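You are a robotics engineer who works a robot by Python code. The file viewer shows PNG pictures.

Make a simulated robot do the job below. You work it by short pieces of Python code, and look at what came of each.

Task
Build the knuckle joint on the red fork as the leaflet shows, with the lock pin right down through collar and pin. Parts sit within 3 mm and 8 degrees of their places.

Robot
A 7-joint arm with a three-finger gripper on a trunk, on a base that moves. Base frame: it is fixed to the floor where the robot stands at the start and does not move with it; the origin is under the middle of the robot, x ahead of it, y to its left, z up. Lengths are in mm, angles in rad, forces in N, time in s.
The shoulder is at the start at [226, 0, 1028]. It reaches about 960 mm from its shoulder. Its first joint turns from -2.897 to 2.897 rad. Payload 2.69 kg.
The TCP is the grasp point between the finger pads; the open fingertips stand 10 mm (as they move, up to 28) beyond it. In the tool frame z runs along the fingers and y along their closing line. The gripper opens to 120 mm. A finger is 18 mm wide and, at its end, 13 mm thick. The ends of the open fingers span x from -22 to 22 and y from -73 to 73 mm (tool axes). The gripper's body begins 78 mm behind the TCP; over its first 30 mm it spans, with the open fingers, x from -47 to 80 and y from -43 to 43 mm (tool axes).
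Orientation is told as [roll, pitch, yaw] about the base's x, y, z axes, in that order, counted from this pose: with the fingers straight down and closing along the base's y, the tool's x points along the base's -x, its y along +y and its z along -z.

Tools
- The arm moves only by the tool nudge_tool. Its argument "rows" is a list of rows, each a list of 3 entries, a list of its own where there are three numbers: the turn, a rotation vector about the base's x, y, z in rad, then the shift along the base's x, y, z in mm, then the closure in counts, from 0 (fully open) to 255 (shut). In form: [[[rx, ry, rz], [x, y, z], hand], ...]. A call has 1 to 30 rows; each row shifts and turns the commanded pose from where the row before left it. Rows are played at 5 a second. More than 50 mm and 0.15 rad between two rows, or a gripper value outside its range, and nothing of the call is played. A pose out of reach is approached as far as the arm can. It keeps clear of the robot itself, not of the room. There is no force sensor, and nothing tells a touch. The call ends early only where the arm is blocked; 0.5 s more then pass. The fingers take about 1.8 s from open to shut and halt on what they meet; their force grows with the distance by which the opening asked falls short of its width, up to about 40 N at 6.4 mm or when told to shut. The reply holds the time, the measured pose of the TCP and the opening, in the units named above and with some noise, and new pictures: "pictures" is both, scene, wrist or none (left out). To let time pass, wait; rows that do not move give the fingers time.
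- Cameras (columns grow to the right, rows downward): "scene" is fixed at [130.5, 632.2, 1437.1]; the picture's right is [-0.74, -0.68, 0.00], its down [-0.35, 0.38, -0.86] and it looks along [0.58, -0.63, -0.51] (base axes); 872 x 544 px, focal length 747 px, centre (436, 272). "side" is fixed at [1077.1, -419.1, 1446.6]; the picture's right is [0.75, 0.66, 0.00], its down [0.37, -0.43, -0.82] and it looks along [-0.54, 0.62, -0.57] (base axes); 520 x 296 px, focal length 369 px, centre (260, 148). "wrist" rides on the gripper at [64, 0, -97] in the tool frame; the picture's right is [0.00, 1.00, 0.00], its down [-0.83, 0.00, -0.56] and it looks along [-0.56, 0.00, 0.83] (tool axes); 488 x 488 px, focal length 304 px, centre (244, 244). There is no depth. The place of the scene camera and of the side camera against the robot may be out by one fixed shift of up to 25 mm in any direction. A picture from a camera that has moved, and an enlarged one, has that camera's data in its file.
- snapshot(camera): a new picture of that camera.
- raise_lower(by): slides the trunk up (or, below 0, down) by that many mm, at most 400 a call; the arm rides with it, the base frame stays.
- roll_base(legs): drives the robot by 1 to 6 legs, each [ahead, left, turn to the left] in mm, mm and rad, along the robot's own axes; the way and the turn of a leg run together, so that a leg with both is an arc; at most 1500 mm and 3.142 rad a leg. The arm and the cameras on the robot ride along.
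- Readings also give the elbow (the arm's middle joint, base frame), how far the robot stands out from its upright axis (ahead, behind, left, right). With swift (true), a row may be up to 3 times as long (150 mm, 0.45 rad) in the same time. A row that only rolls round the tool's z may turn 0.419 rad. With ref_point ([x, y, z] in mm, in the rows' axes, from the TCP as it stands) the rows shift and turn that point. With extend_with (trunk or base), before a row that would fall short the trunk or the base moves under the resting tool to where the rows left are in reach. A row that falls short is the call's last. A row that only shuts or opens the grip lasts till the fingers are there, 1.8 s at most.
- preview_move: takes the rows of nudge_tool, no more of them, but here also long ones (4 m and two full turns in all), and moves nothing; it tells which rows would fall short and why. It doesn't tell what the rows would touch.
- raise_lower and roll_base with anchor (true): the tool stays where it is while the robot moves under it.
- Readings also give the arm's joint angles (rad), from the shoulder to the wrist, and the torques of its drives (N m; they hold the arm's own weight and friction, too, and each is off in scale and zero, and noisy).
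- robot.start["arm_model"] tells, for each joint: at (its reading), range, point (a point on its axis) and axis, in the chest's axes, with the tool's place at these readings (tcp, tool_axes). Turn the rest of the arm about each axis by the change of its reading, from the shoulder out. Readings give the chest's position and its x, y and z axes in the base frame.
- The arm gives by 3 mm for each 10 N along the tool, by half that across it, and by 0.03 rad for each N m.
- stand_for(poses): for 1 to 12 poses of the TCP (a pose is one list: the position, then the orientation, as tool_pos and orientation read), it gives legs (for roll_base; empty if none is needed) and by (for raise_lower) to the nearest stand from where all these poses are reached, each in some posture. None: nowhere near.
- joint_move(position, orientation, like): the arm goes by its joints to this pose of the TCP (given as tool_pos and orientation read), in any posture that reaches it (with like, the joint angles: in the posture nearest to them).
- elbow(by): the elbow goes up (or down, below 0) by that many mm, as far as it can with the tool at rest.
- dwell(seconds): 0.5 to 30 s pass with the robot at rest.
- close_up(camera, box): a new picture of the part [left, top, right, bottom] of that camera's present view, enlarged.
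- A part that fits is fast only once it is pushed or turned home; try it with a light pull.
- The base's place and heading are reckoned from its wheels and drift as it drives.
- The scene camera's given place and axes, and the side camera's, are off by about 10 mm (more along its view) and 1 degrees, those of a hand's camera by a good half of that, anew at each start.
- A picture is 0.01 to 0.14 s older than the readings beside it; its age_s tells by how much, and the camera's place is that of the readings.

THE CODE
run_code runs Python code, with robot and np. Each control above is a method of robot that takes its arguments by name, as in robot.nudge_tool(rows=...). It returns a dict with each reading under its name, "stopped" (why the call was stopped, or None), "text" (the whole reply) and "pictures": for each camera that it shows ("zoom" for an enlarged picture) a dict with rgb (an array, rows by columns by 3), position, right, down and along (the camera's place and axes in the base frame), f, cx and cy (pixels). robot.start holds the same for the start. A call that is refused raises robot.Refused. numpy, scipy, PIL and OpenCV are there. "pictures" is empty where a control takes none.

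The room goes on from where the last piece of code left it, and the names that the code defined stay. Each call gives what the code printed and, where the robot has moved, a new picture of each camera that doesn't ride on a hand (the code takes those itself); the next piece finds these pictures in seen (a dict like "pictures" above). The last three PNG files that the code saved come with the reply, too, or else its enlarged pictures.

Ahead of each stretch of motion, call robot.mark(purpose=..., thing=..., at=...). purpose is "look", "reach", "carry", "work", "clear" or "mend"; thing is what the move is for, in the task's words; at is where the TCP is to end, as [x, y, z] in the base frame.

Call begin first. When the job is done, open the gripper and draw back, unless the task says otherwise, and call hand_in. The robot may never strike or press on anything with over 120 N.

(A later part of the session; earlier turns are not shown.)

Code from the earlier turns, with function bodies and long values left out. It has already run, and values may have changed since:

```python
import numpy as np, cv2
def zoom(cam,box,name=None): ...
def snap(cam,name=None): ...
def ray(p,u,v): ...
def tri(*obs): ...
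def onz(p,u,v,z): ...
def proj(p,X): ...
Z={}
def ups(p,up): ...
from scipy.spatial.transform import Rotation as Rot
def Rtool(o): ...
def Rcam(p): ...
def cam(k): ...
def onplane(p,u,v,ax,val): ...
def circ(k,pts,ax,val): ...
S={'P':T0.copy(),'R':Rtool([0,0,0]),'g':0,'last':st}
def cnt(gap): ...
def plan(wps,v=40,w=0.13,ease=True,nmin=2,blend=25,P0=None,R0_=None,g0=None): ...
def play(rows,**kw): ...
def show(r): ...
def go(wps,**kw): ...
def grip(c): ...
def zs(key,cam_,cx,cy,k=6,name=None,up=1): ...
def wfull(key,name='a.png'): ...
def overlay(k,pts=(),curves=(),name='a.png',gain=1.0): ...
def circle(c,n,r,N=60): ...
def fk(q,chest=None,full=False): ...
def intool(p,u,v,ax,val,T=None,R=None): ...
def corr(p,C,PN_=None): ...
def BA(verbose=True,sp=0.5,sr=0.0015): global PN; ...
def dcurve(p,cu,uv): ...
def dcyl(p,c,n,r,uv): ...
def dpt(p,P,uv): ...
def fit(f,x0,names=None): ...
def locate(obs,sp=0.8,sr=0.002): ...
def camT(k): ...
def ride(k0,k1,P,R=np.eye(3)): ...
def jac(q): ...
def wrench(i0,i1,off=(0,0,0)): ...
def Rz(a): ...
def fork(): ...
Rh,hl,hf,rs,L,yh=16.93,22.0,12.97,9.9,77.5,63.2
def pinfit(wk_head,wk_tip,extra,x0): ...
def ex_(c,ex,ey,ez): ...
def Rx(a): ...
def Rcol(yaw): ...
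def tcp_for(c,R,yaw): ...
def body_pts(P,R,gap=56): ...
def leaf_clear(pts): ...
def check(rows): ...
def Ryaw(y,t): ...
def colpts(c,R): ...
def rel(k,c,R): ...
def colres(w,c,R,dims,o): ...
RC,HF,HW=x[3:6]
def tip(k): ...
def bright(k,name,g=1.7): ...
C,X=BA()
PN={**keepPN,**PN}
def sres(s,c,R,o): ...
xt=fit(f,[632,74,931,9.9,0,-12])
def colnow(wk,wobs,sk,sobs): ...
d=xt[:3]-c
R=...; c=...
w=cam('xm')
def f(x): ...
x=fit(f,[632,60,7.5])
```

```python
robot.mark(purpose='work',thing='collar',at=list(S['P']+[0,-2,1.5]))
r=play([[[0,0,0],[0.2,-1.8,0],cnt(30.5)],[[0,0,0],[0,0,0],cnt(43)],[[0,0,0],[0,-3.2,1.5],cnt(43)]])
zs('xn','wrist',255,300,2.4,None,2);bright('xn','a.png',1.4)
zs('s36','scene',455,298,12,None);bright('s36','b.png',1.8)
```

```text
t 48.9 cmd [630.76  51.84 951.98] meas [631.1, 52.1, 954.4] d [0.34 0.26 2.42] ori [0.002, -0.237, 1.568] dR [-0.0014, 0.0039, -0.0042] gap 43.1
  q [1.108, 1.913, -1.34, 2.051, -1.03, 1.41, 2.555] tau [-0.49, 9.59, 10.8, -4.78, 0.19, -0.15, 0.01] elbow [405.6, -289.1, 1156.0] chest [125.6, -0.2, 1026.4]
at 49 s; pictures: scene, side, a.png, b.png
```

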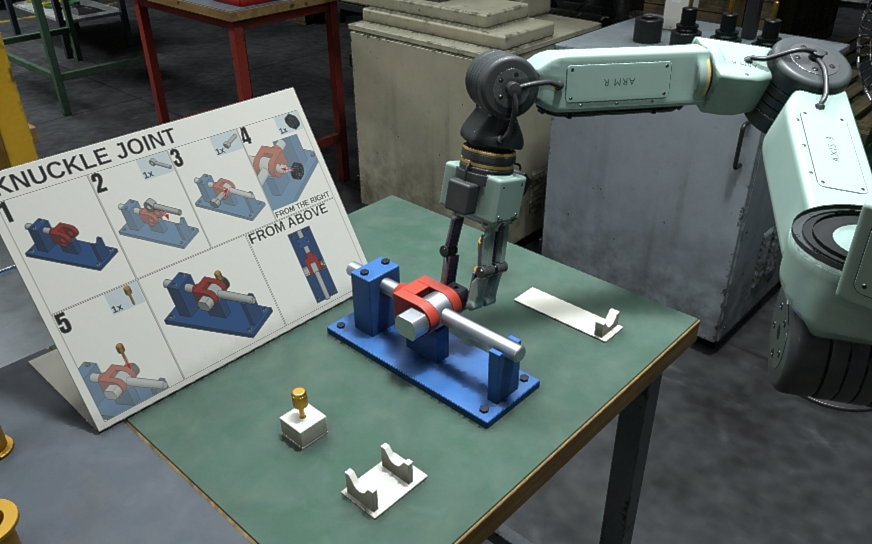

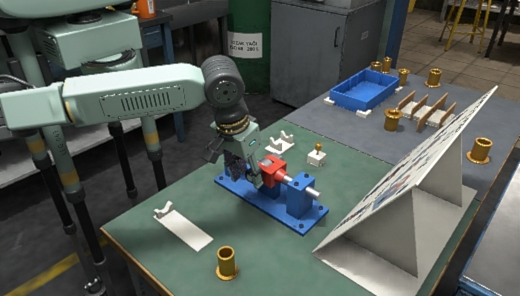

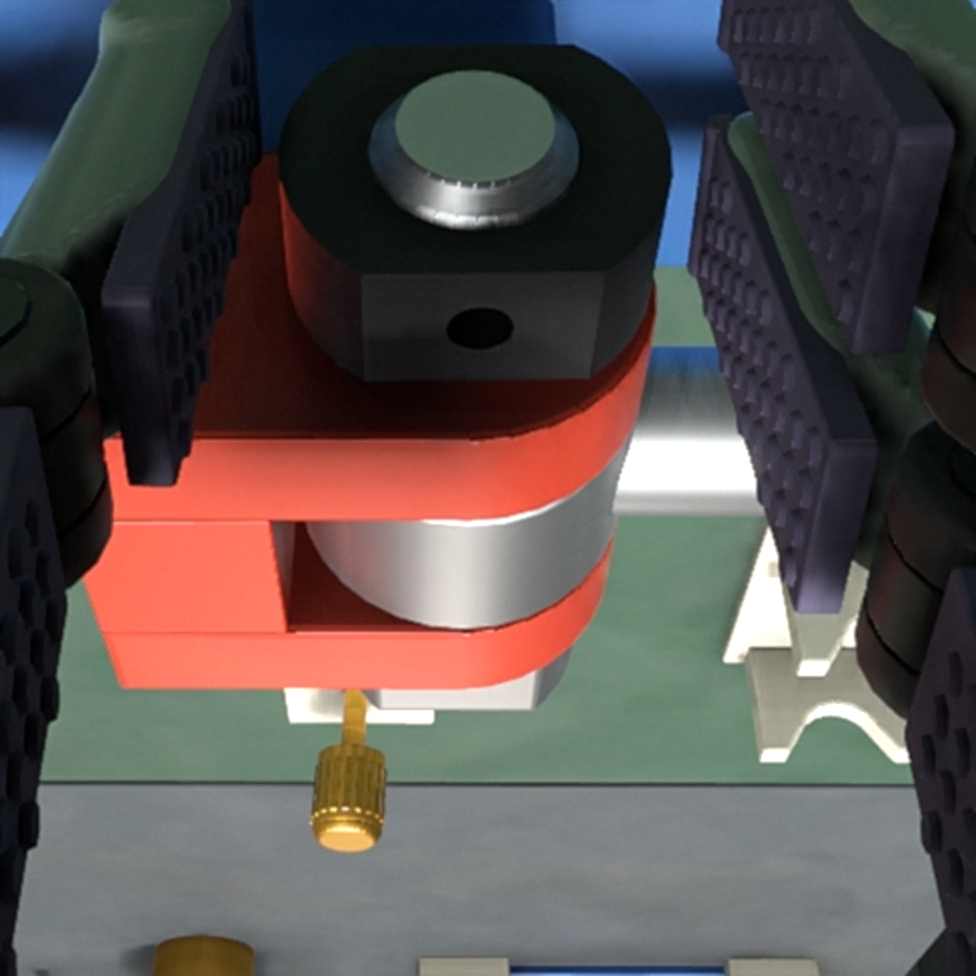

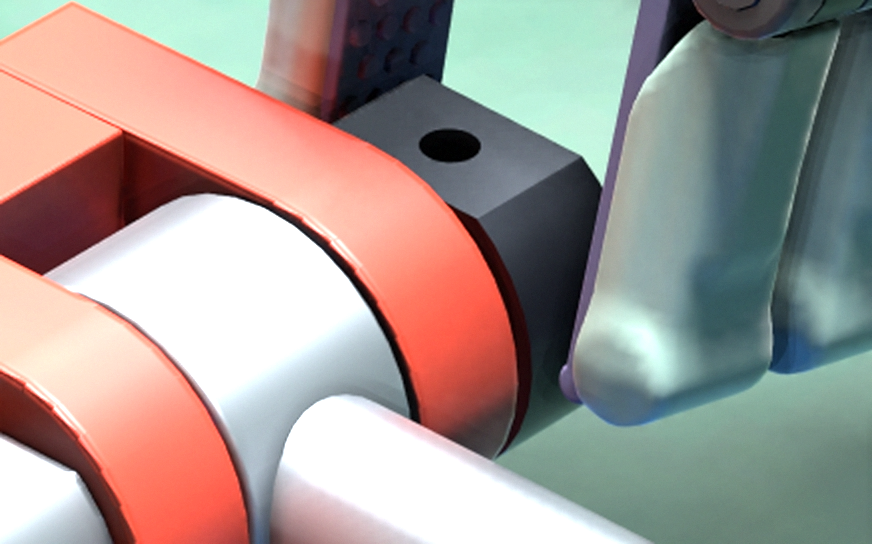

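```python
def colfree(wk,wobs,cobs,sk,sobs,x0):
    pose=Z[wk]['pose']
    def f(x):
        PN[pose]=x[:6];c=x[6:9];R=Rot.from_rotvec(x[9:12]).as_matrix();w=cam(wk)
        return [dpt(w,X[n] if isinstance(n,str) else n,[u,v]) for n,u,v in wobs]+colres(w,c,R,(RC,HF,HW),cobs)+(sres(cam(sk),c,R,sobs) if sk else [])+[x[:3]*.2/.8,x[3:6]*.2/.002]
    x=fit(f,np.r_[np.zeros(6),x0,0,0,0]);PN[pose]=x[:6];c=x[6:9];R=Rot.from_rotvec(x[9:]).as_matrix()
    print('collar',c,np.round(x[9:],4).tolist(),'to go',xt[:3]-c,'in tip frame',rel(wk,c,R)[2]);return c,R
c,R=colfree('xn',[('F1',121,687),('F3',272,521),('F4',287,632),('F7',105,633),('LK',347,839)],dict(tl=(360,274),tr=(606,273),fl=(364,381),fr=(590,378),bl=(360,45),br=(573,44),h=(480,328),rim=[(279,160),(672,160)]),'s36',dict(tl=(424,74),tr=(582,155),fr=(479,220),h=(450,145)),c)
print('tip now',tip('xn')[0],'at contact',tip('xm')[0])
```

```text
fit [0.191, 0.32, -0.391, -0.001, -0.0, 0.0, 632.274, 72.091, 931.024, 0.002, -0.031, -0.01]
 res [[0.3, -0.1], [-0.2, 0.1], [0.0, -0.1], [0.1, -0.0], [-0.1, 0.1], [-0.0, 0.1], [0.1, -0.1], [-0.1, 0.1], [-0.0, 0.0], [0.1, -0.0], [0.0, -0.1], [-0.0, 0.1], [0.3, 0.1], [-0.1, 0.0], [0.1, 0.2], [-0.0, -0.1], [0.0, 0.1], [0.0, 0.1, -0.1], [-0.1, -0.0, 0.0]]
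collar [632.27  72.09 931.02] [0.0025, -0.0313, -0.01] to go [-0.02  2.58  0.55] in tip frame [-6.27 -0.42 -2.01]
tip now [631.76  58.51 927.56] at contact [632.43  60.81 924.92]
at 49 s; pictures: none, as the robot has not moved
```

```python
r=play([[[0,0,0],[0.4,-0.4,-1.3],cnt(43)],[[0,0,0],[0,0,0],cnt(32)]])
zs('xo','wrist',255,300,2.4,None,2);bright('xo','a.png',1.4)
zs('s37','scene',455,298,12,None);bright('s37','b.png',1.8)
```

```text
t 50.3 cmd [631.16  51.44 950.68] meas [631.1, 51.5, 951.4] d [-0.06  0.06  0.72] ori [0.002, -0.237, 1.568] dR [-0.0014, 0.0039, -0.0042] gap 37.5
  q [1.11, 1.911, -1.344, 2.051, -1.033, 1.408, 2.552] tau [-0.07, 9.28, 10.58, -5.35, 0.16, -0.2, -0.06] elbow [405.3, -284.9, 1154.4] chest [125.6, -0.2, 1026.4]
at 50 s; pictures: scene, side, a.png, b.png
```

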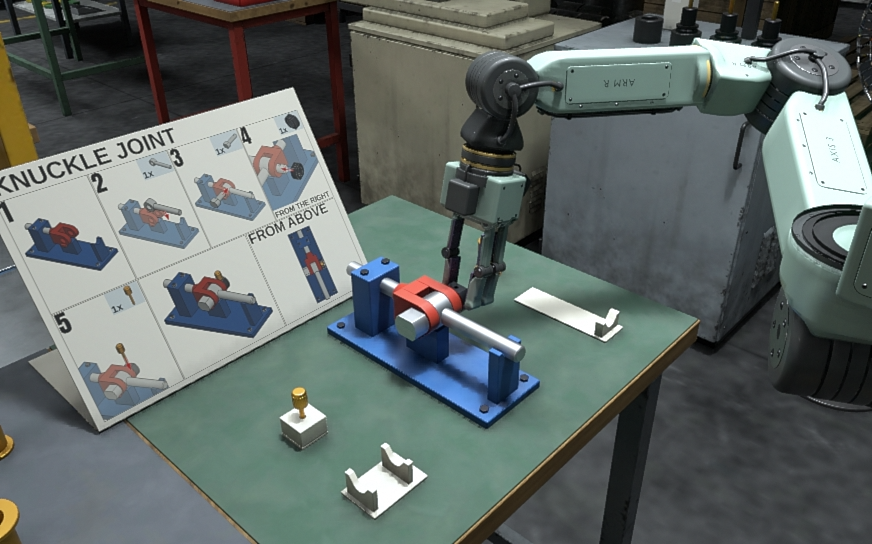

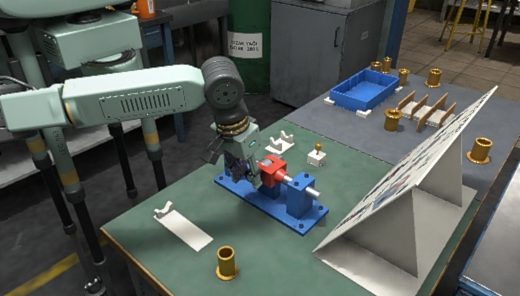

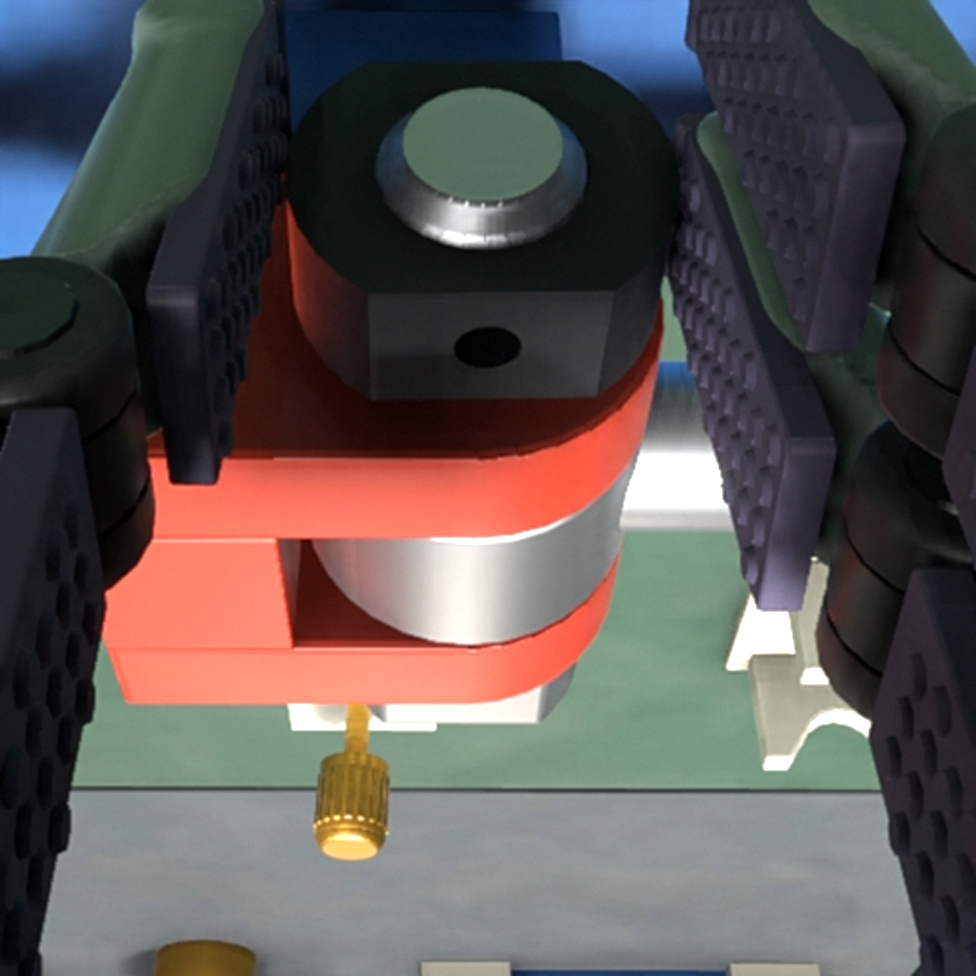

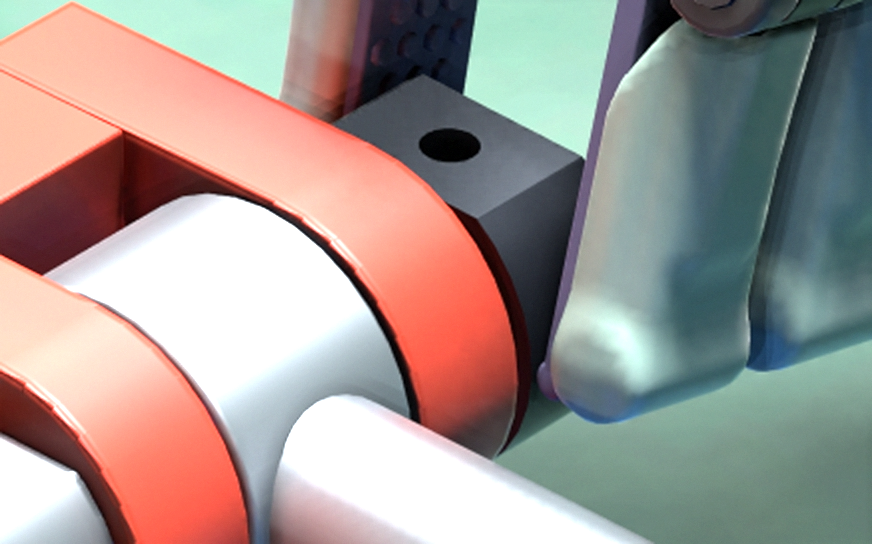

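```python
r=go([(S['P']+[0.7,3.2,0.35],Rot.from_rotvec([0,0.035,0]).as_matrix()@S['R'],None)],nmin=3)
print(wrench(-2,-1,(0,20,-20)))
zs('xp','wrist',255,300,2.4,None,2);bright('xp','a.png',1.4)
zs('s38','scene',455,298,12,None);bright('s38','b.png',1.8)
zs('s39','scene',440,310,6,'c.png')
```

```text
t 51.2 cmd [631.86  54.64 951.03] meas [632.2, 54.6, 953.3] d [ 0.34 -0.04  2.27] ori [0.036, -0.235, 1.563] dR [-0.0034, 0.002, -0.0012] gap 37.5
  q [1.086, 1.911, -1.354, 2.023, -1.012, 1.428, 2.548] tau [-0.19, 9.53, 11.06, -4.37, 0.46, -0.46, 0.05] elbow [414.9, -281.2, 1156.6] chest [125.6, -0.3, 1026.4]
(array([-0.54,  1.32,  0.42]), array([ 0.46,  0.33,  0.12,  0.68, -0.02, -0.04,  0.12]))
at 51 s; pictures: scene, side, a.png, b.png, c.png
```

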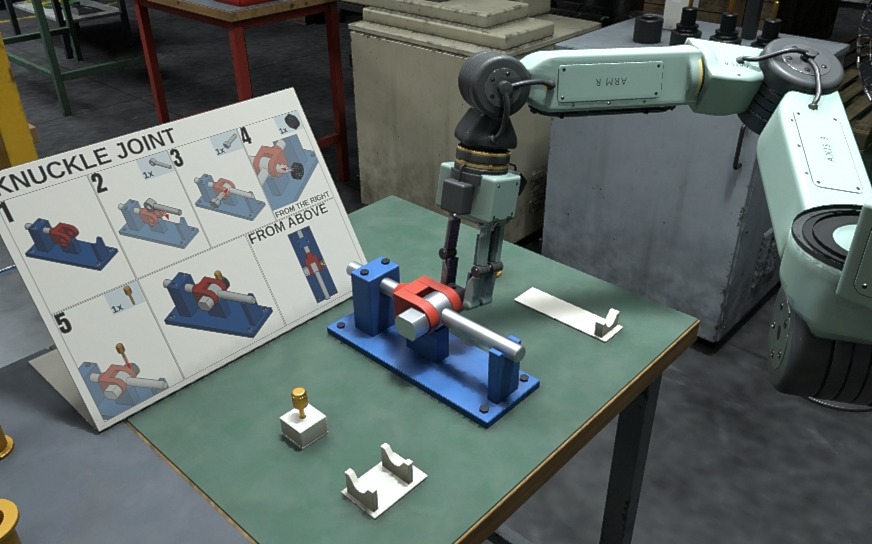

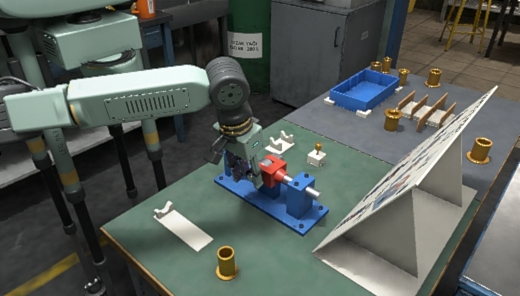

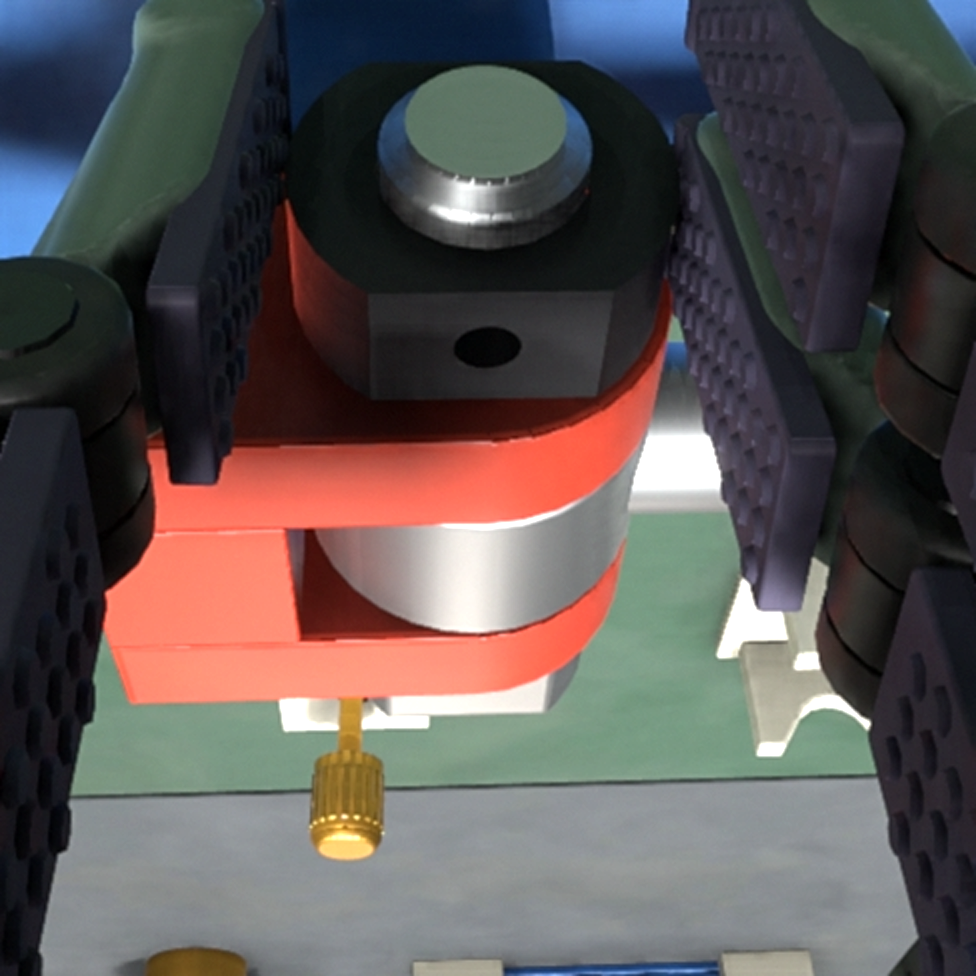

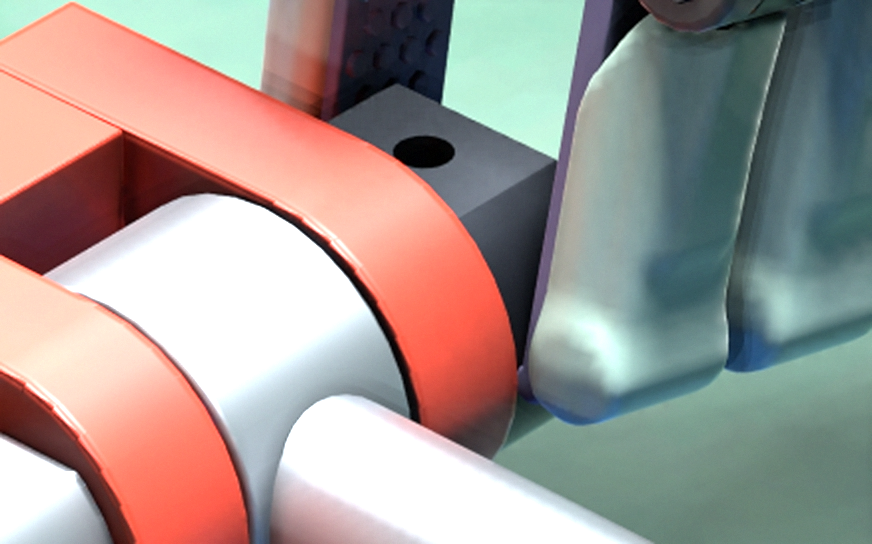

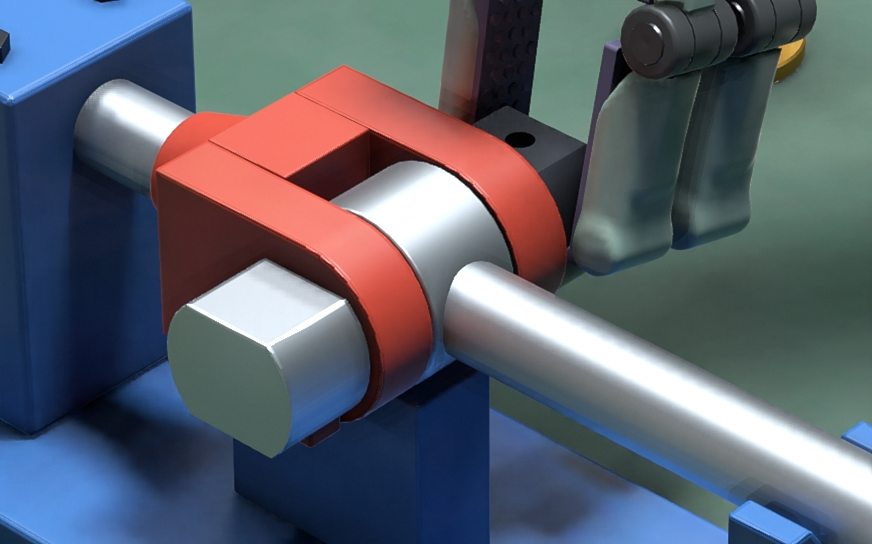

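```python
c,R=colfree('xp',[('F1',130,702),('F3',287,529),('F4',301,640),('F7',113,647),('LK',347,847)],dict(tl=(367,293),tr=(614,291),fl=(372,400),fr=(598,398),bl=(370,63),br=(581,61),h=(488,347)),'s38',dict(tl=(398,83),tr=(557,161),h=(424,151)),c)
w=cam('xp')
def f(x): return [dcurve(w,circle([x[0],x[1],xt[2]],[0,1,0],x[2]),[(404,120),(486,65),(567,122),(486,178),(428,83),(547,86),(428,161),(547,161)])]
x=fit(f,[632,60,7.5]);print('tip y',x[1],'-> hole',x[1]+L-yh)
zs('s40','scene',302,415,8,'a.png');zs('d40','side',317,156,10,'b.png',2)
print(X['LK'],X['K1'])
```

```text
fit [0.408, -1.136, -0.044, -0.001, -0.001, 0.001, 632.787, 75.151, 931.215, 0.016, 0.003, -0.007]
 res [[0.2, -0.1], [-0.2, 0.0], [-0.1, -0.0], [0.2, -0.0], [-0.1, 0.1], [0.1, -0.0], [0.2, -0.1], [-0.2, 0.0], [0.0, -0.0], [-0.1, -0.1], [0.1, 0.1], [0.0, 0.1], [-0.1, 0.1], [0.0, -0.1], [0.0, 0.0], [0.1, -0.3, -0.0], [-0.1, -0.1, 0.1]]
collar [632.79  75.15 931.22] [0.0162, 0.0031, -0.0075] to go [-0.54 -0.48  0.36] in tip frame [-7.38  0.37 -3.46]
fit [632.744, 60.382, 7.523]
 res [[-0.0, -0.1, 0.0, 0.0, 0.1, -0.0, -0.0, -0.0]]
tip y 60.38183453631639 -> hole 74.68183453631637
[653.93 300.91 912.61] [670.01 318.91 877.37]
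at 51 s; pictures: a.png, b.png
```

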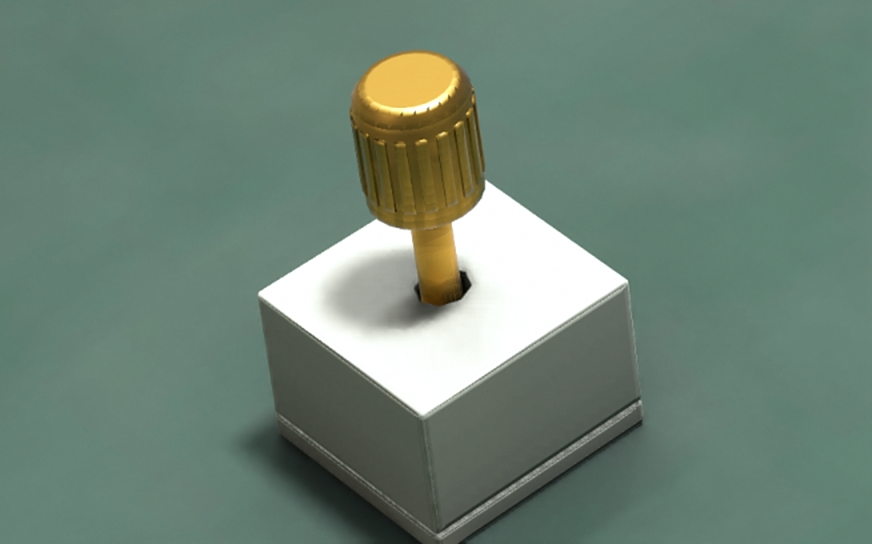

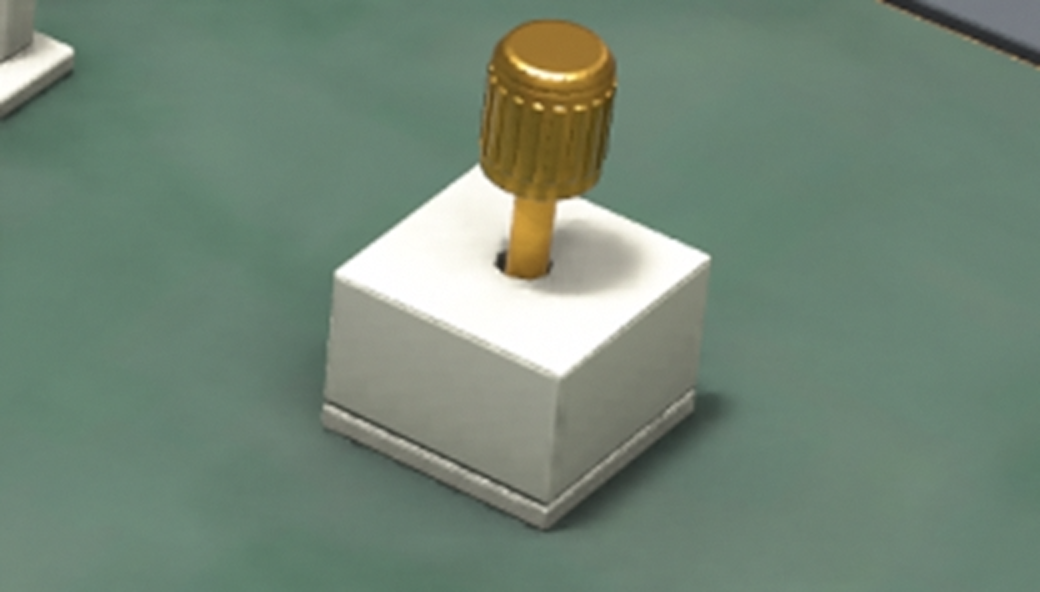

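```python
P0=S['P'].copy()
Rlk=Rtool([0,0,2.1])
rows1=[[[0,0,0],[0,0,0],cnt(48)]]
rows2=plan([(P0+[0,-6,42],None,None),([640,130,1003],Rtool([0.01,-0.1,1.8]),cnt(40)),([650,280,985],Rlk,cnt(34)),([651.5,300,950],None,None)],v=34,blend=16,g0=cnt(48))
print(robot.preview_move(rows=rows1+rows2)['text'])
robot.mark(purpose='clear',thing='collar',at=list(P0+[0,-6,42]))
play(rows1)
robot.mark(purpose='reach',thing='lock pin',at=[652,300,927])
r=play(rows2)
wfull('ya','a.png')
zs('yb','wrist',255,215,3,'b.png',2)
zs('d41','side',268,165,7,'c.png',2)
```

```text
every row is in reach
t 52.0 cmd [631.86  54.64 951.03] meas [632.1, 54.7, 953.3] d [0.24 0.06 2.27] ori [0.034, -0.237, 1.562] dR [-0.0014, 0.0, -0.0027] gap 48.0
  q [1.087, 1.911, -1.354, 2.025, -1.012, 1.426, 2.55] tau [0.31, 9.34, 10.45, -5.01, 0.25, -0.19, -0.03] elbow [411.0, -283.2, 1155.3] chest [125.6, -0.2, 1026.4]
t 54.9 cmd [651.5 300.  950. ] meas [650.9, 300.8, 951.9] d [-0.6  0.8  1.9] ori [0.002, 0.001, 2.095] dR [-0.0019, 0.0012, -0.005] gap 34.2
  q [0.244, 1.908, -1.473, 1.628, -1.229, 1.644, 2.459] tau [-0.28, 12.51, 11.23, -4.91, -0.06, 0.03, -0.03] elbow [563.4, -46.9, 1147.8] chest [126.3, -0.9, 1025.3]
at 55 s; pictures: scene, side, a.png, b.png, c.png
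```

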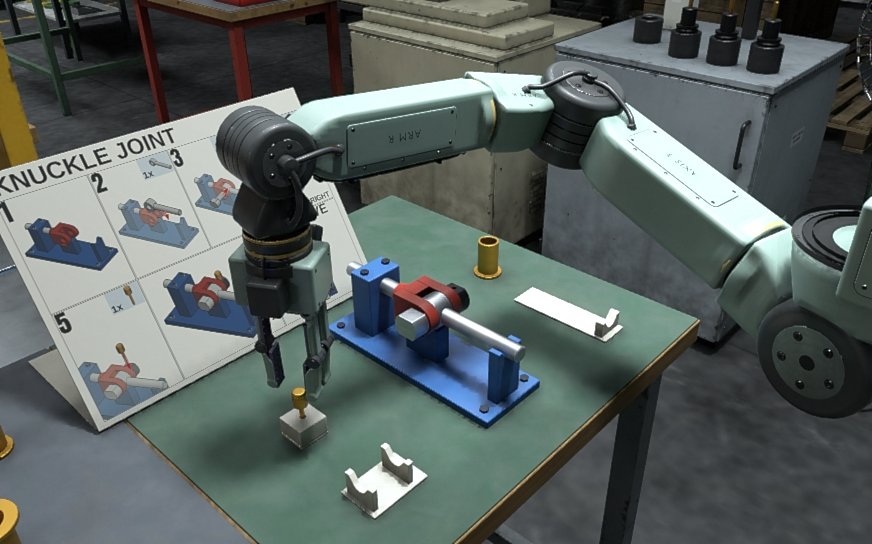

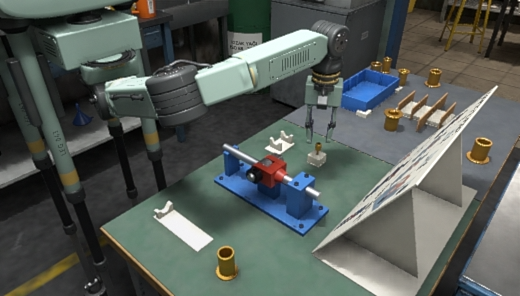

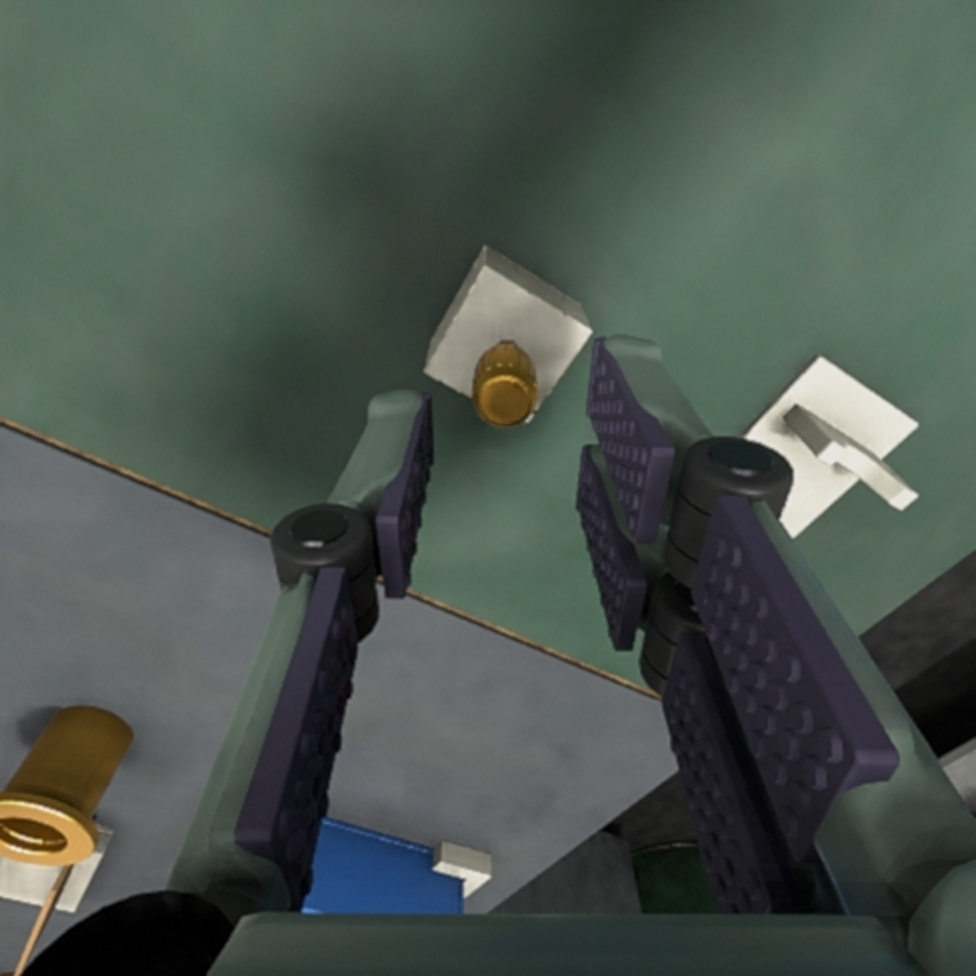

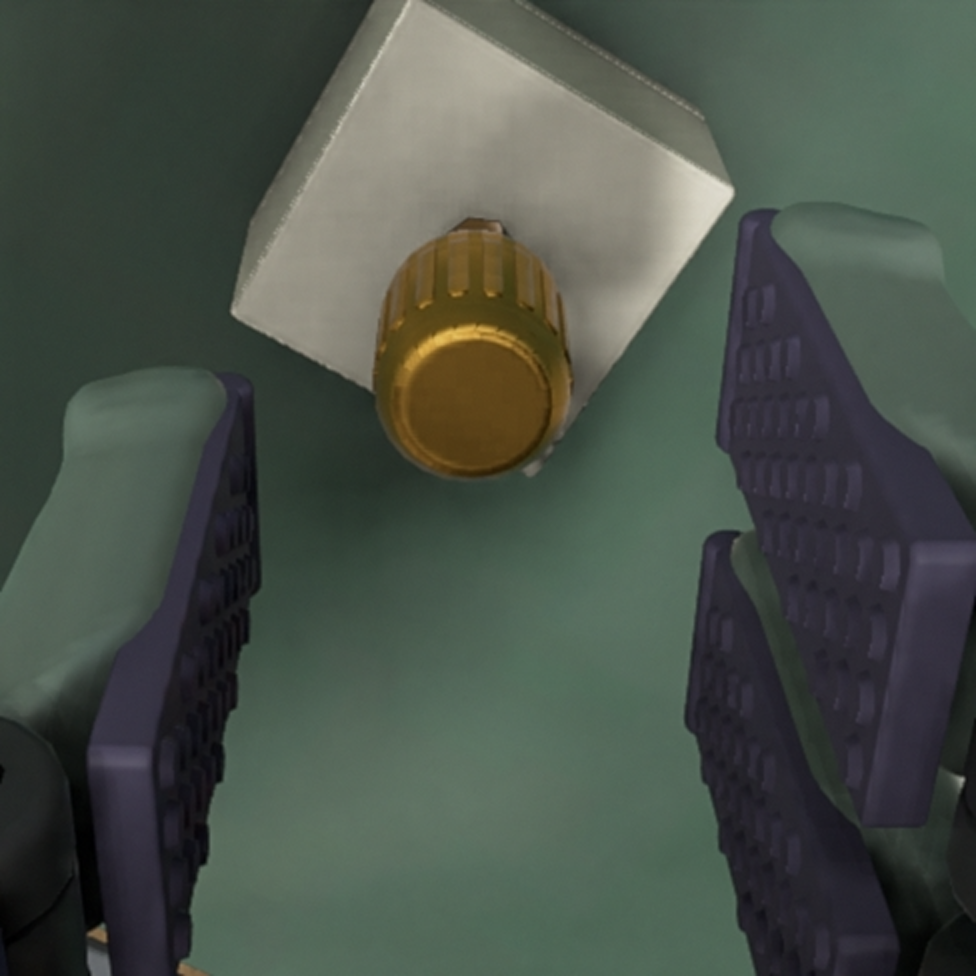

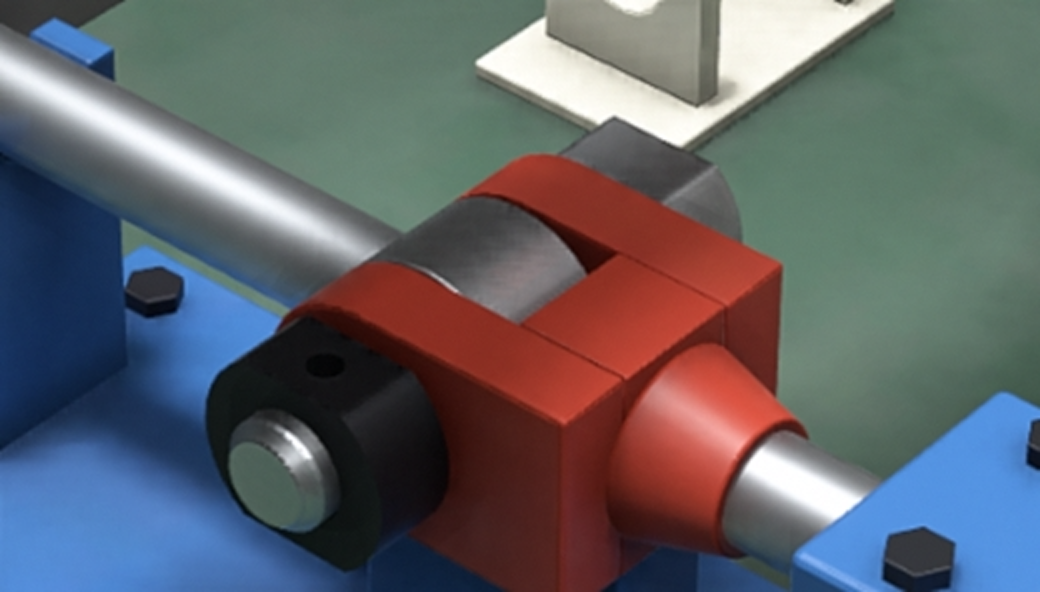

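```python
locate([('yb','LK',474,407),('yb','K1',231,313),('yb','K3',735,189),('ya','K4',487,264),('ya','PT1',918,425),('ya','R2',918,496)])
Pt,Rt=tip('yb');print('tip',Pt,np.round(Rot.from_matrix(Rt@S['R'].T).as_rotvec(),4).tolist())
w=cam('yb');print([intool(w,u,v,0,x,Pt,Rt) for u,v,x in [(250,378,8.9),(262,588,-8.9),(742,214,21.7),(716,440,4),(705,537,-4),(685,724,-21.7)]])
Kc=np.mean([X[n] for n in('K1','K2','K3','K4')],0);print('block',Kc,'LK',X['LK'])
def f(x):
    top=x[:3];n=np.array([x[3],x[4],1]);n/=np.linalg.norm(n);s,d=cam('s40'),cam('d40')
    return [dpt(s,top,[408,79]),dpt(d,top,[554,45]),dpt(w,top,[474,407]),dcyl(s,top,n,x[5],[(412,232),(420,295),(453,225),(461,285)]),dcyl(d,top,n,x[5],[(513,200),(506,265),(556,200),(550,265)]),
       dcyl(s,top,n,x[6],[(350,120),(363,190),(476,95),(486,170)]),dcyl(d,top,n,x[6],[(483,100),(480,150),(617,90),(608,160)]),dcurve(s,circle(top-n*x[7],n,x[6]-.5),[(400,227),(430,229),(460,218)]),dcurve(d,circle(top-n*x[7],n,x[6]-.5),[(510,194),(540,199),(570,196)])]
xl=fit(f,[653.9,300.9,912.6,0.03,0,2.5,8,20])
zs('s41','scene',455,298,12,None);bright('s41','b.png',1.8);zs('d42','side',254,176,14,None,2);bright('d42','a.png',2.5)
```

```text
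locate [ 0.37  0.39 -0.6 ] [0.0001, 0.0021, -0.0027] [0.0, -0.1, 0.0, 0.2, 0.3, 0.1, -0.4, -0.0, 0.1, -0.3, -0.1, 0.1]
tip [653.06 302.2  924.22] [-0.0005, 0.0016, -0.001]
[array([  8.9 , -17.07,   0.66]), array([ -8.9 , -16.82,   0.16]), array([21.7 , 17.81,  0.81]), array([ 4.  , 17.81,  1.05]), array([-4.  , 17.66,  0.33]), array([-21.7 ,  17.7 ,   0.12])]
block [652.21 300.77 877.42] LK [653.93 300.91 912.61]
fit [654.072, 300.943, 913.274, 0.03, -0.008, 2.811, 8.383, 19.168]
 res [[0.3, 0.0], [0.3, 0.0], [-0.1, 0.1], [-0.1, 0.1, 0.1, -0.0], [0.2, 0.0, -0.2, 0.1], [0.2, -0.1, -0.1, -0.1], [0.1, -0.3, 0.1, 0.2], [-0.1, 0.1, 0.0], [0.2, -0.1, -0.2]]
at 55 s; pictures: b.png, a.png
```

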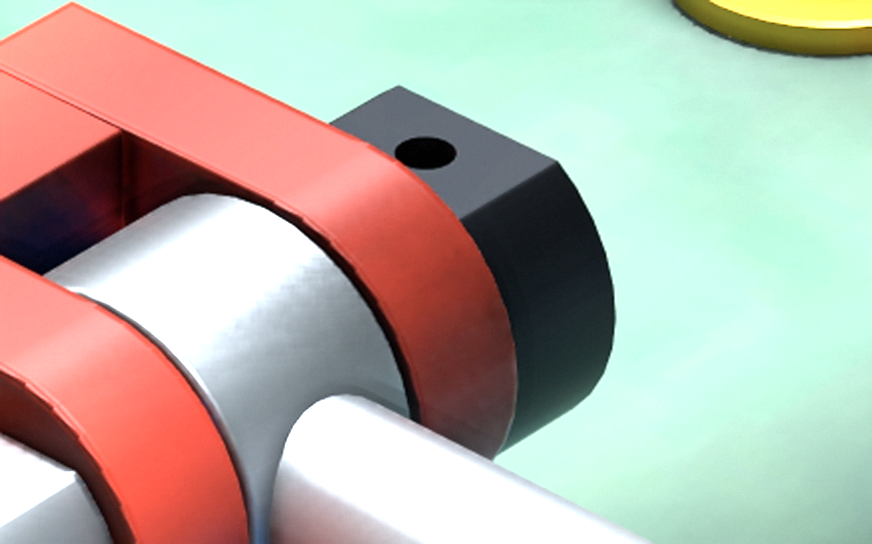

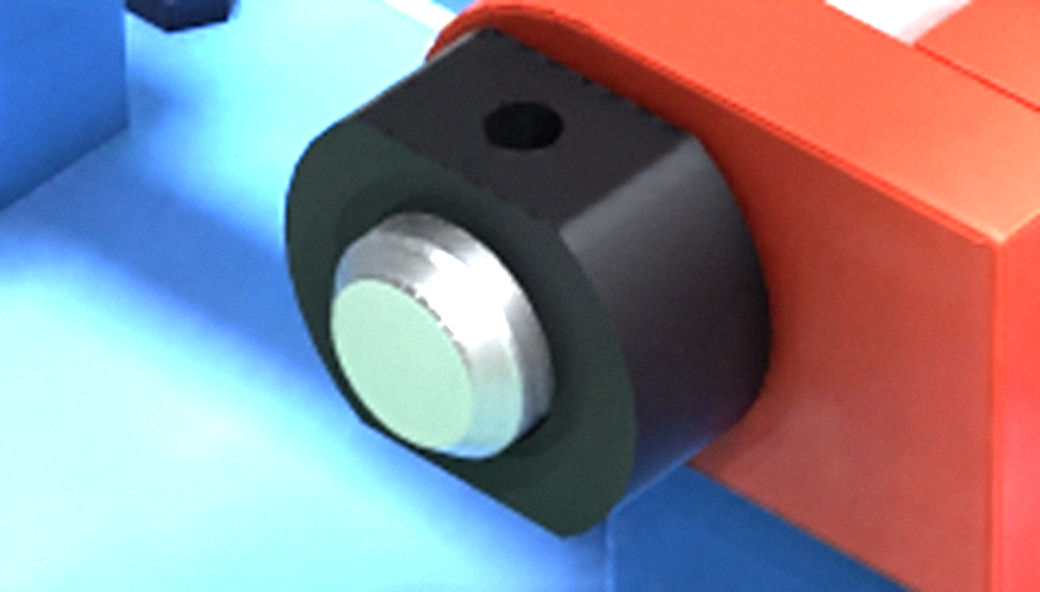

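```python
robot.mark(purpose='reach',thing='lock pin',at=list(S['P']+[0.8,-0.9,-22]))
r=go([(S['P']+[0.8,-0.9,-21.8],None,cnt(27))],v=10)
zs('yc','wrist',255,235,3,'b.png',2)
zs('s42','scene',302,400,7,'a.png')
```

```text
t 56.6 cmd [652.3 299.1 928.2] meas [652.5, 298.3, 928.7] d [ 0.2 -0.8  0.5] ori [0.002, 0.003, 2.095] dR [-0.0036, 0.0002, -0.005] gap 27.0
  q [0.251, 1.883, -1.503, 1.655, -1.255, 1.613, 2.466] tau [0.23, 11.91, 11.25, -4.22, 0.01, 0.02, -0.08] elbow [564.3, -51.2, 1137.2] chest [126.4, -0.9, 1025.4]
at 57 s; pictures: scene, side, b.png, a.png
```

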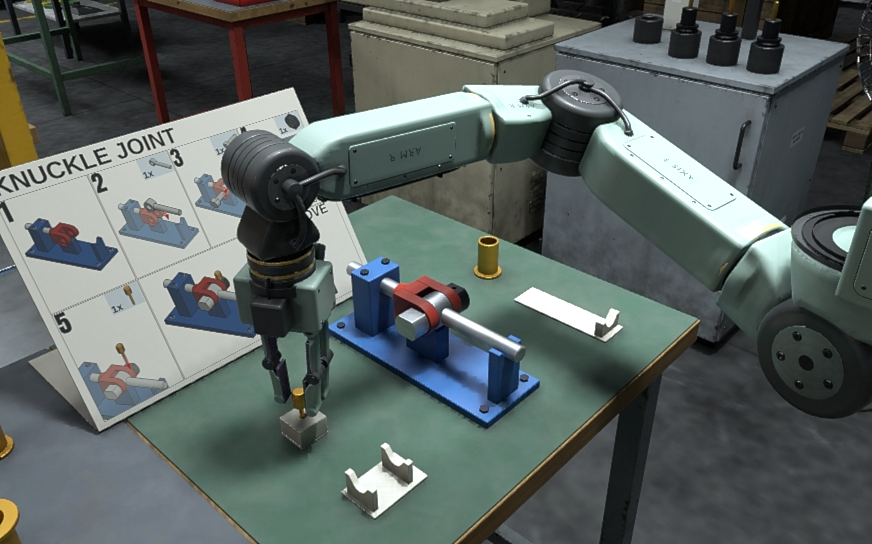

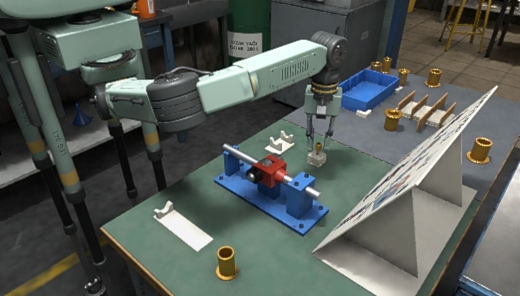

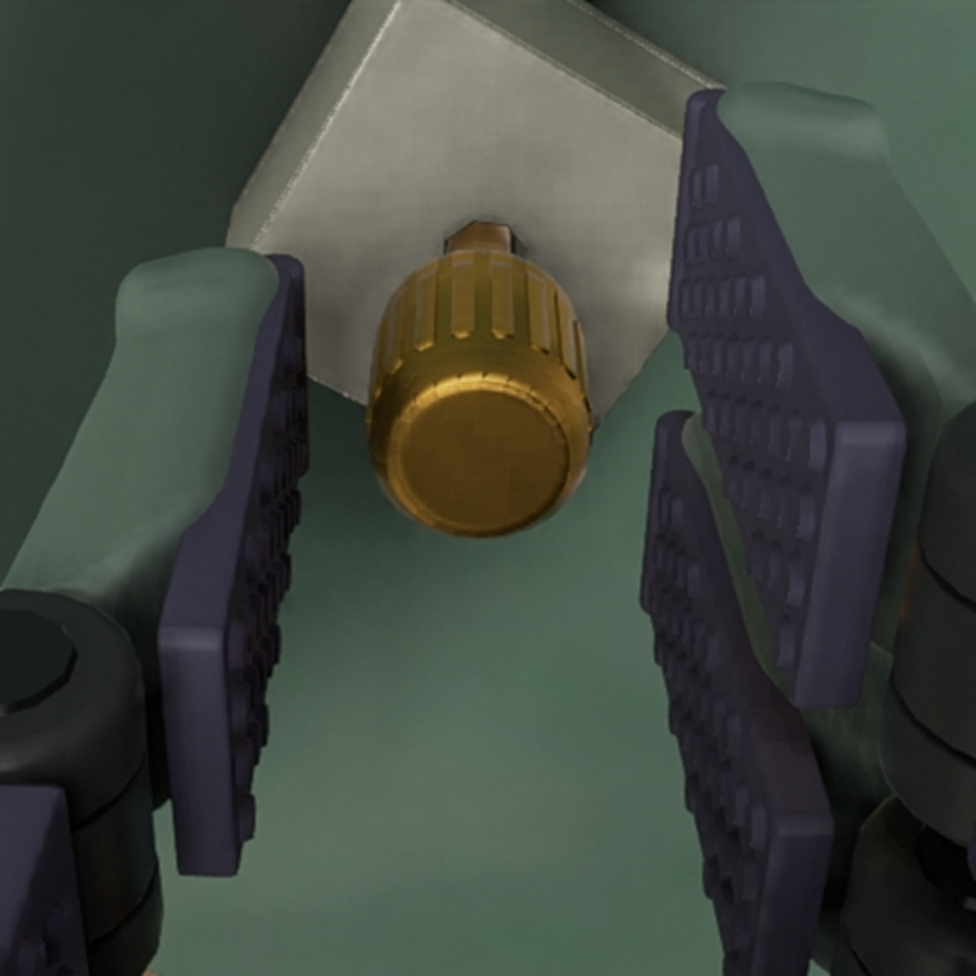

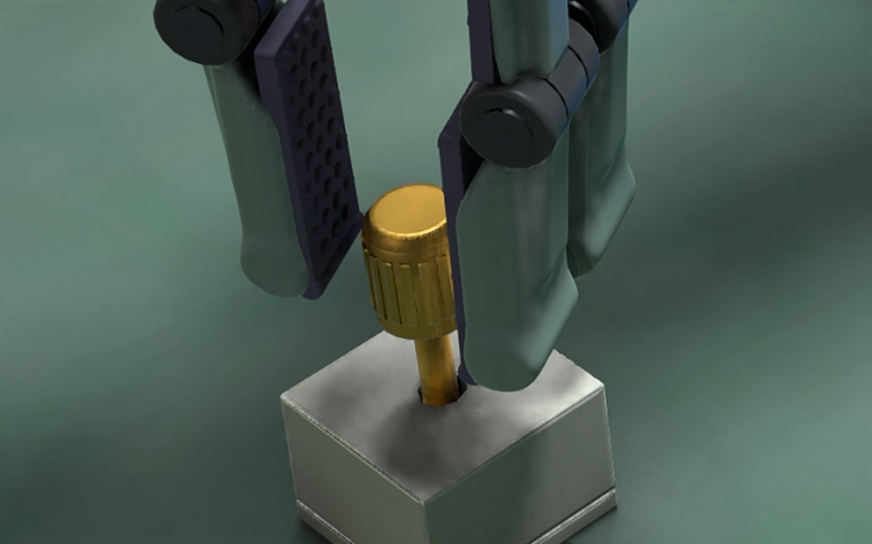

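```python
a=tri((cam('yc'),301,261),(cam('s42'),362,222));b=tri((cam('yc'),309,470),(cam('s42'),317,297));print(a,b)
locate([('yc','LK',482,461)],sp=1.0)
a=tri((cam('yc'),301,261),(cam('s42'),362,222));b=tri((cam('yc'),309,470),(cam('s42'),317,297));print(a,b)
Pt,Rt=tip('yc');print('tip',Pt,'from thumb',(a[0]+b[0])/2+13.5*Rt[:,1],'top in tip frame',Rt.T@(xl[:3]-Pt))
```

```text
(array([670.63, 299.12, 900.  ]), [0.5, 0.5]) (array([661.43, 314.76, 900.06]), [0.6, 0.6])
locate [-0.27  0.46  0.03] [-0.0002, -0.0001, 0.0] [-0.0, 0.0]
(array([670.53, 299.44, 900.28]), [0.3, 0.3]) (array([661.34, 315.07, 900.35]), [0.4, 0.4])
tip [654.59 299.74 901.61] from thumb [654.26 300.48 900.3 ] top in tip frame [ -1.28  -0.18 -11.67]
at 57 s; pictures: none, as the robot has not moved
```

```python
r=play([[[0,0,0],[-0.9,0.7,0.6],cnt(22)],[[0,0,0],[0,0,0],cnt(9)]])
zs('yd','wrist',255,235,3,'b.png',2)
zs('s43','scene',302,400,7,'a.png')
zs('d43','side',317,152,10,'c.png',2)
```

```text
t 57.9 cmd [651.4 299.8 928.8] meas [650.8, 299.9, 929.4] d [-0.6  0.1  0.6] ori [0.002, 0.003, 2.095] dR [-0.0036, 0.0002, -0.005] gap 14.7
  q [0.25, 1.885, -1.501, 1.655, -1.253, 1.613, 2.468] tau [0.15, 12.13, 11.58, -4.29, -0.03, 0.04, -0.04] elbow [565.6, -49.2, 1139.2] chest [126.4, -0.9, 1025.4]
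at 58 s; pictures: scene, side, b.png, a.png, c.png
```

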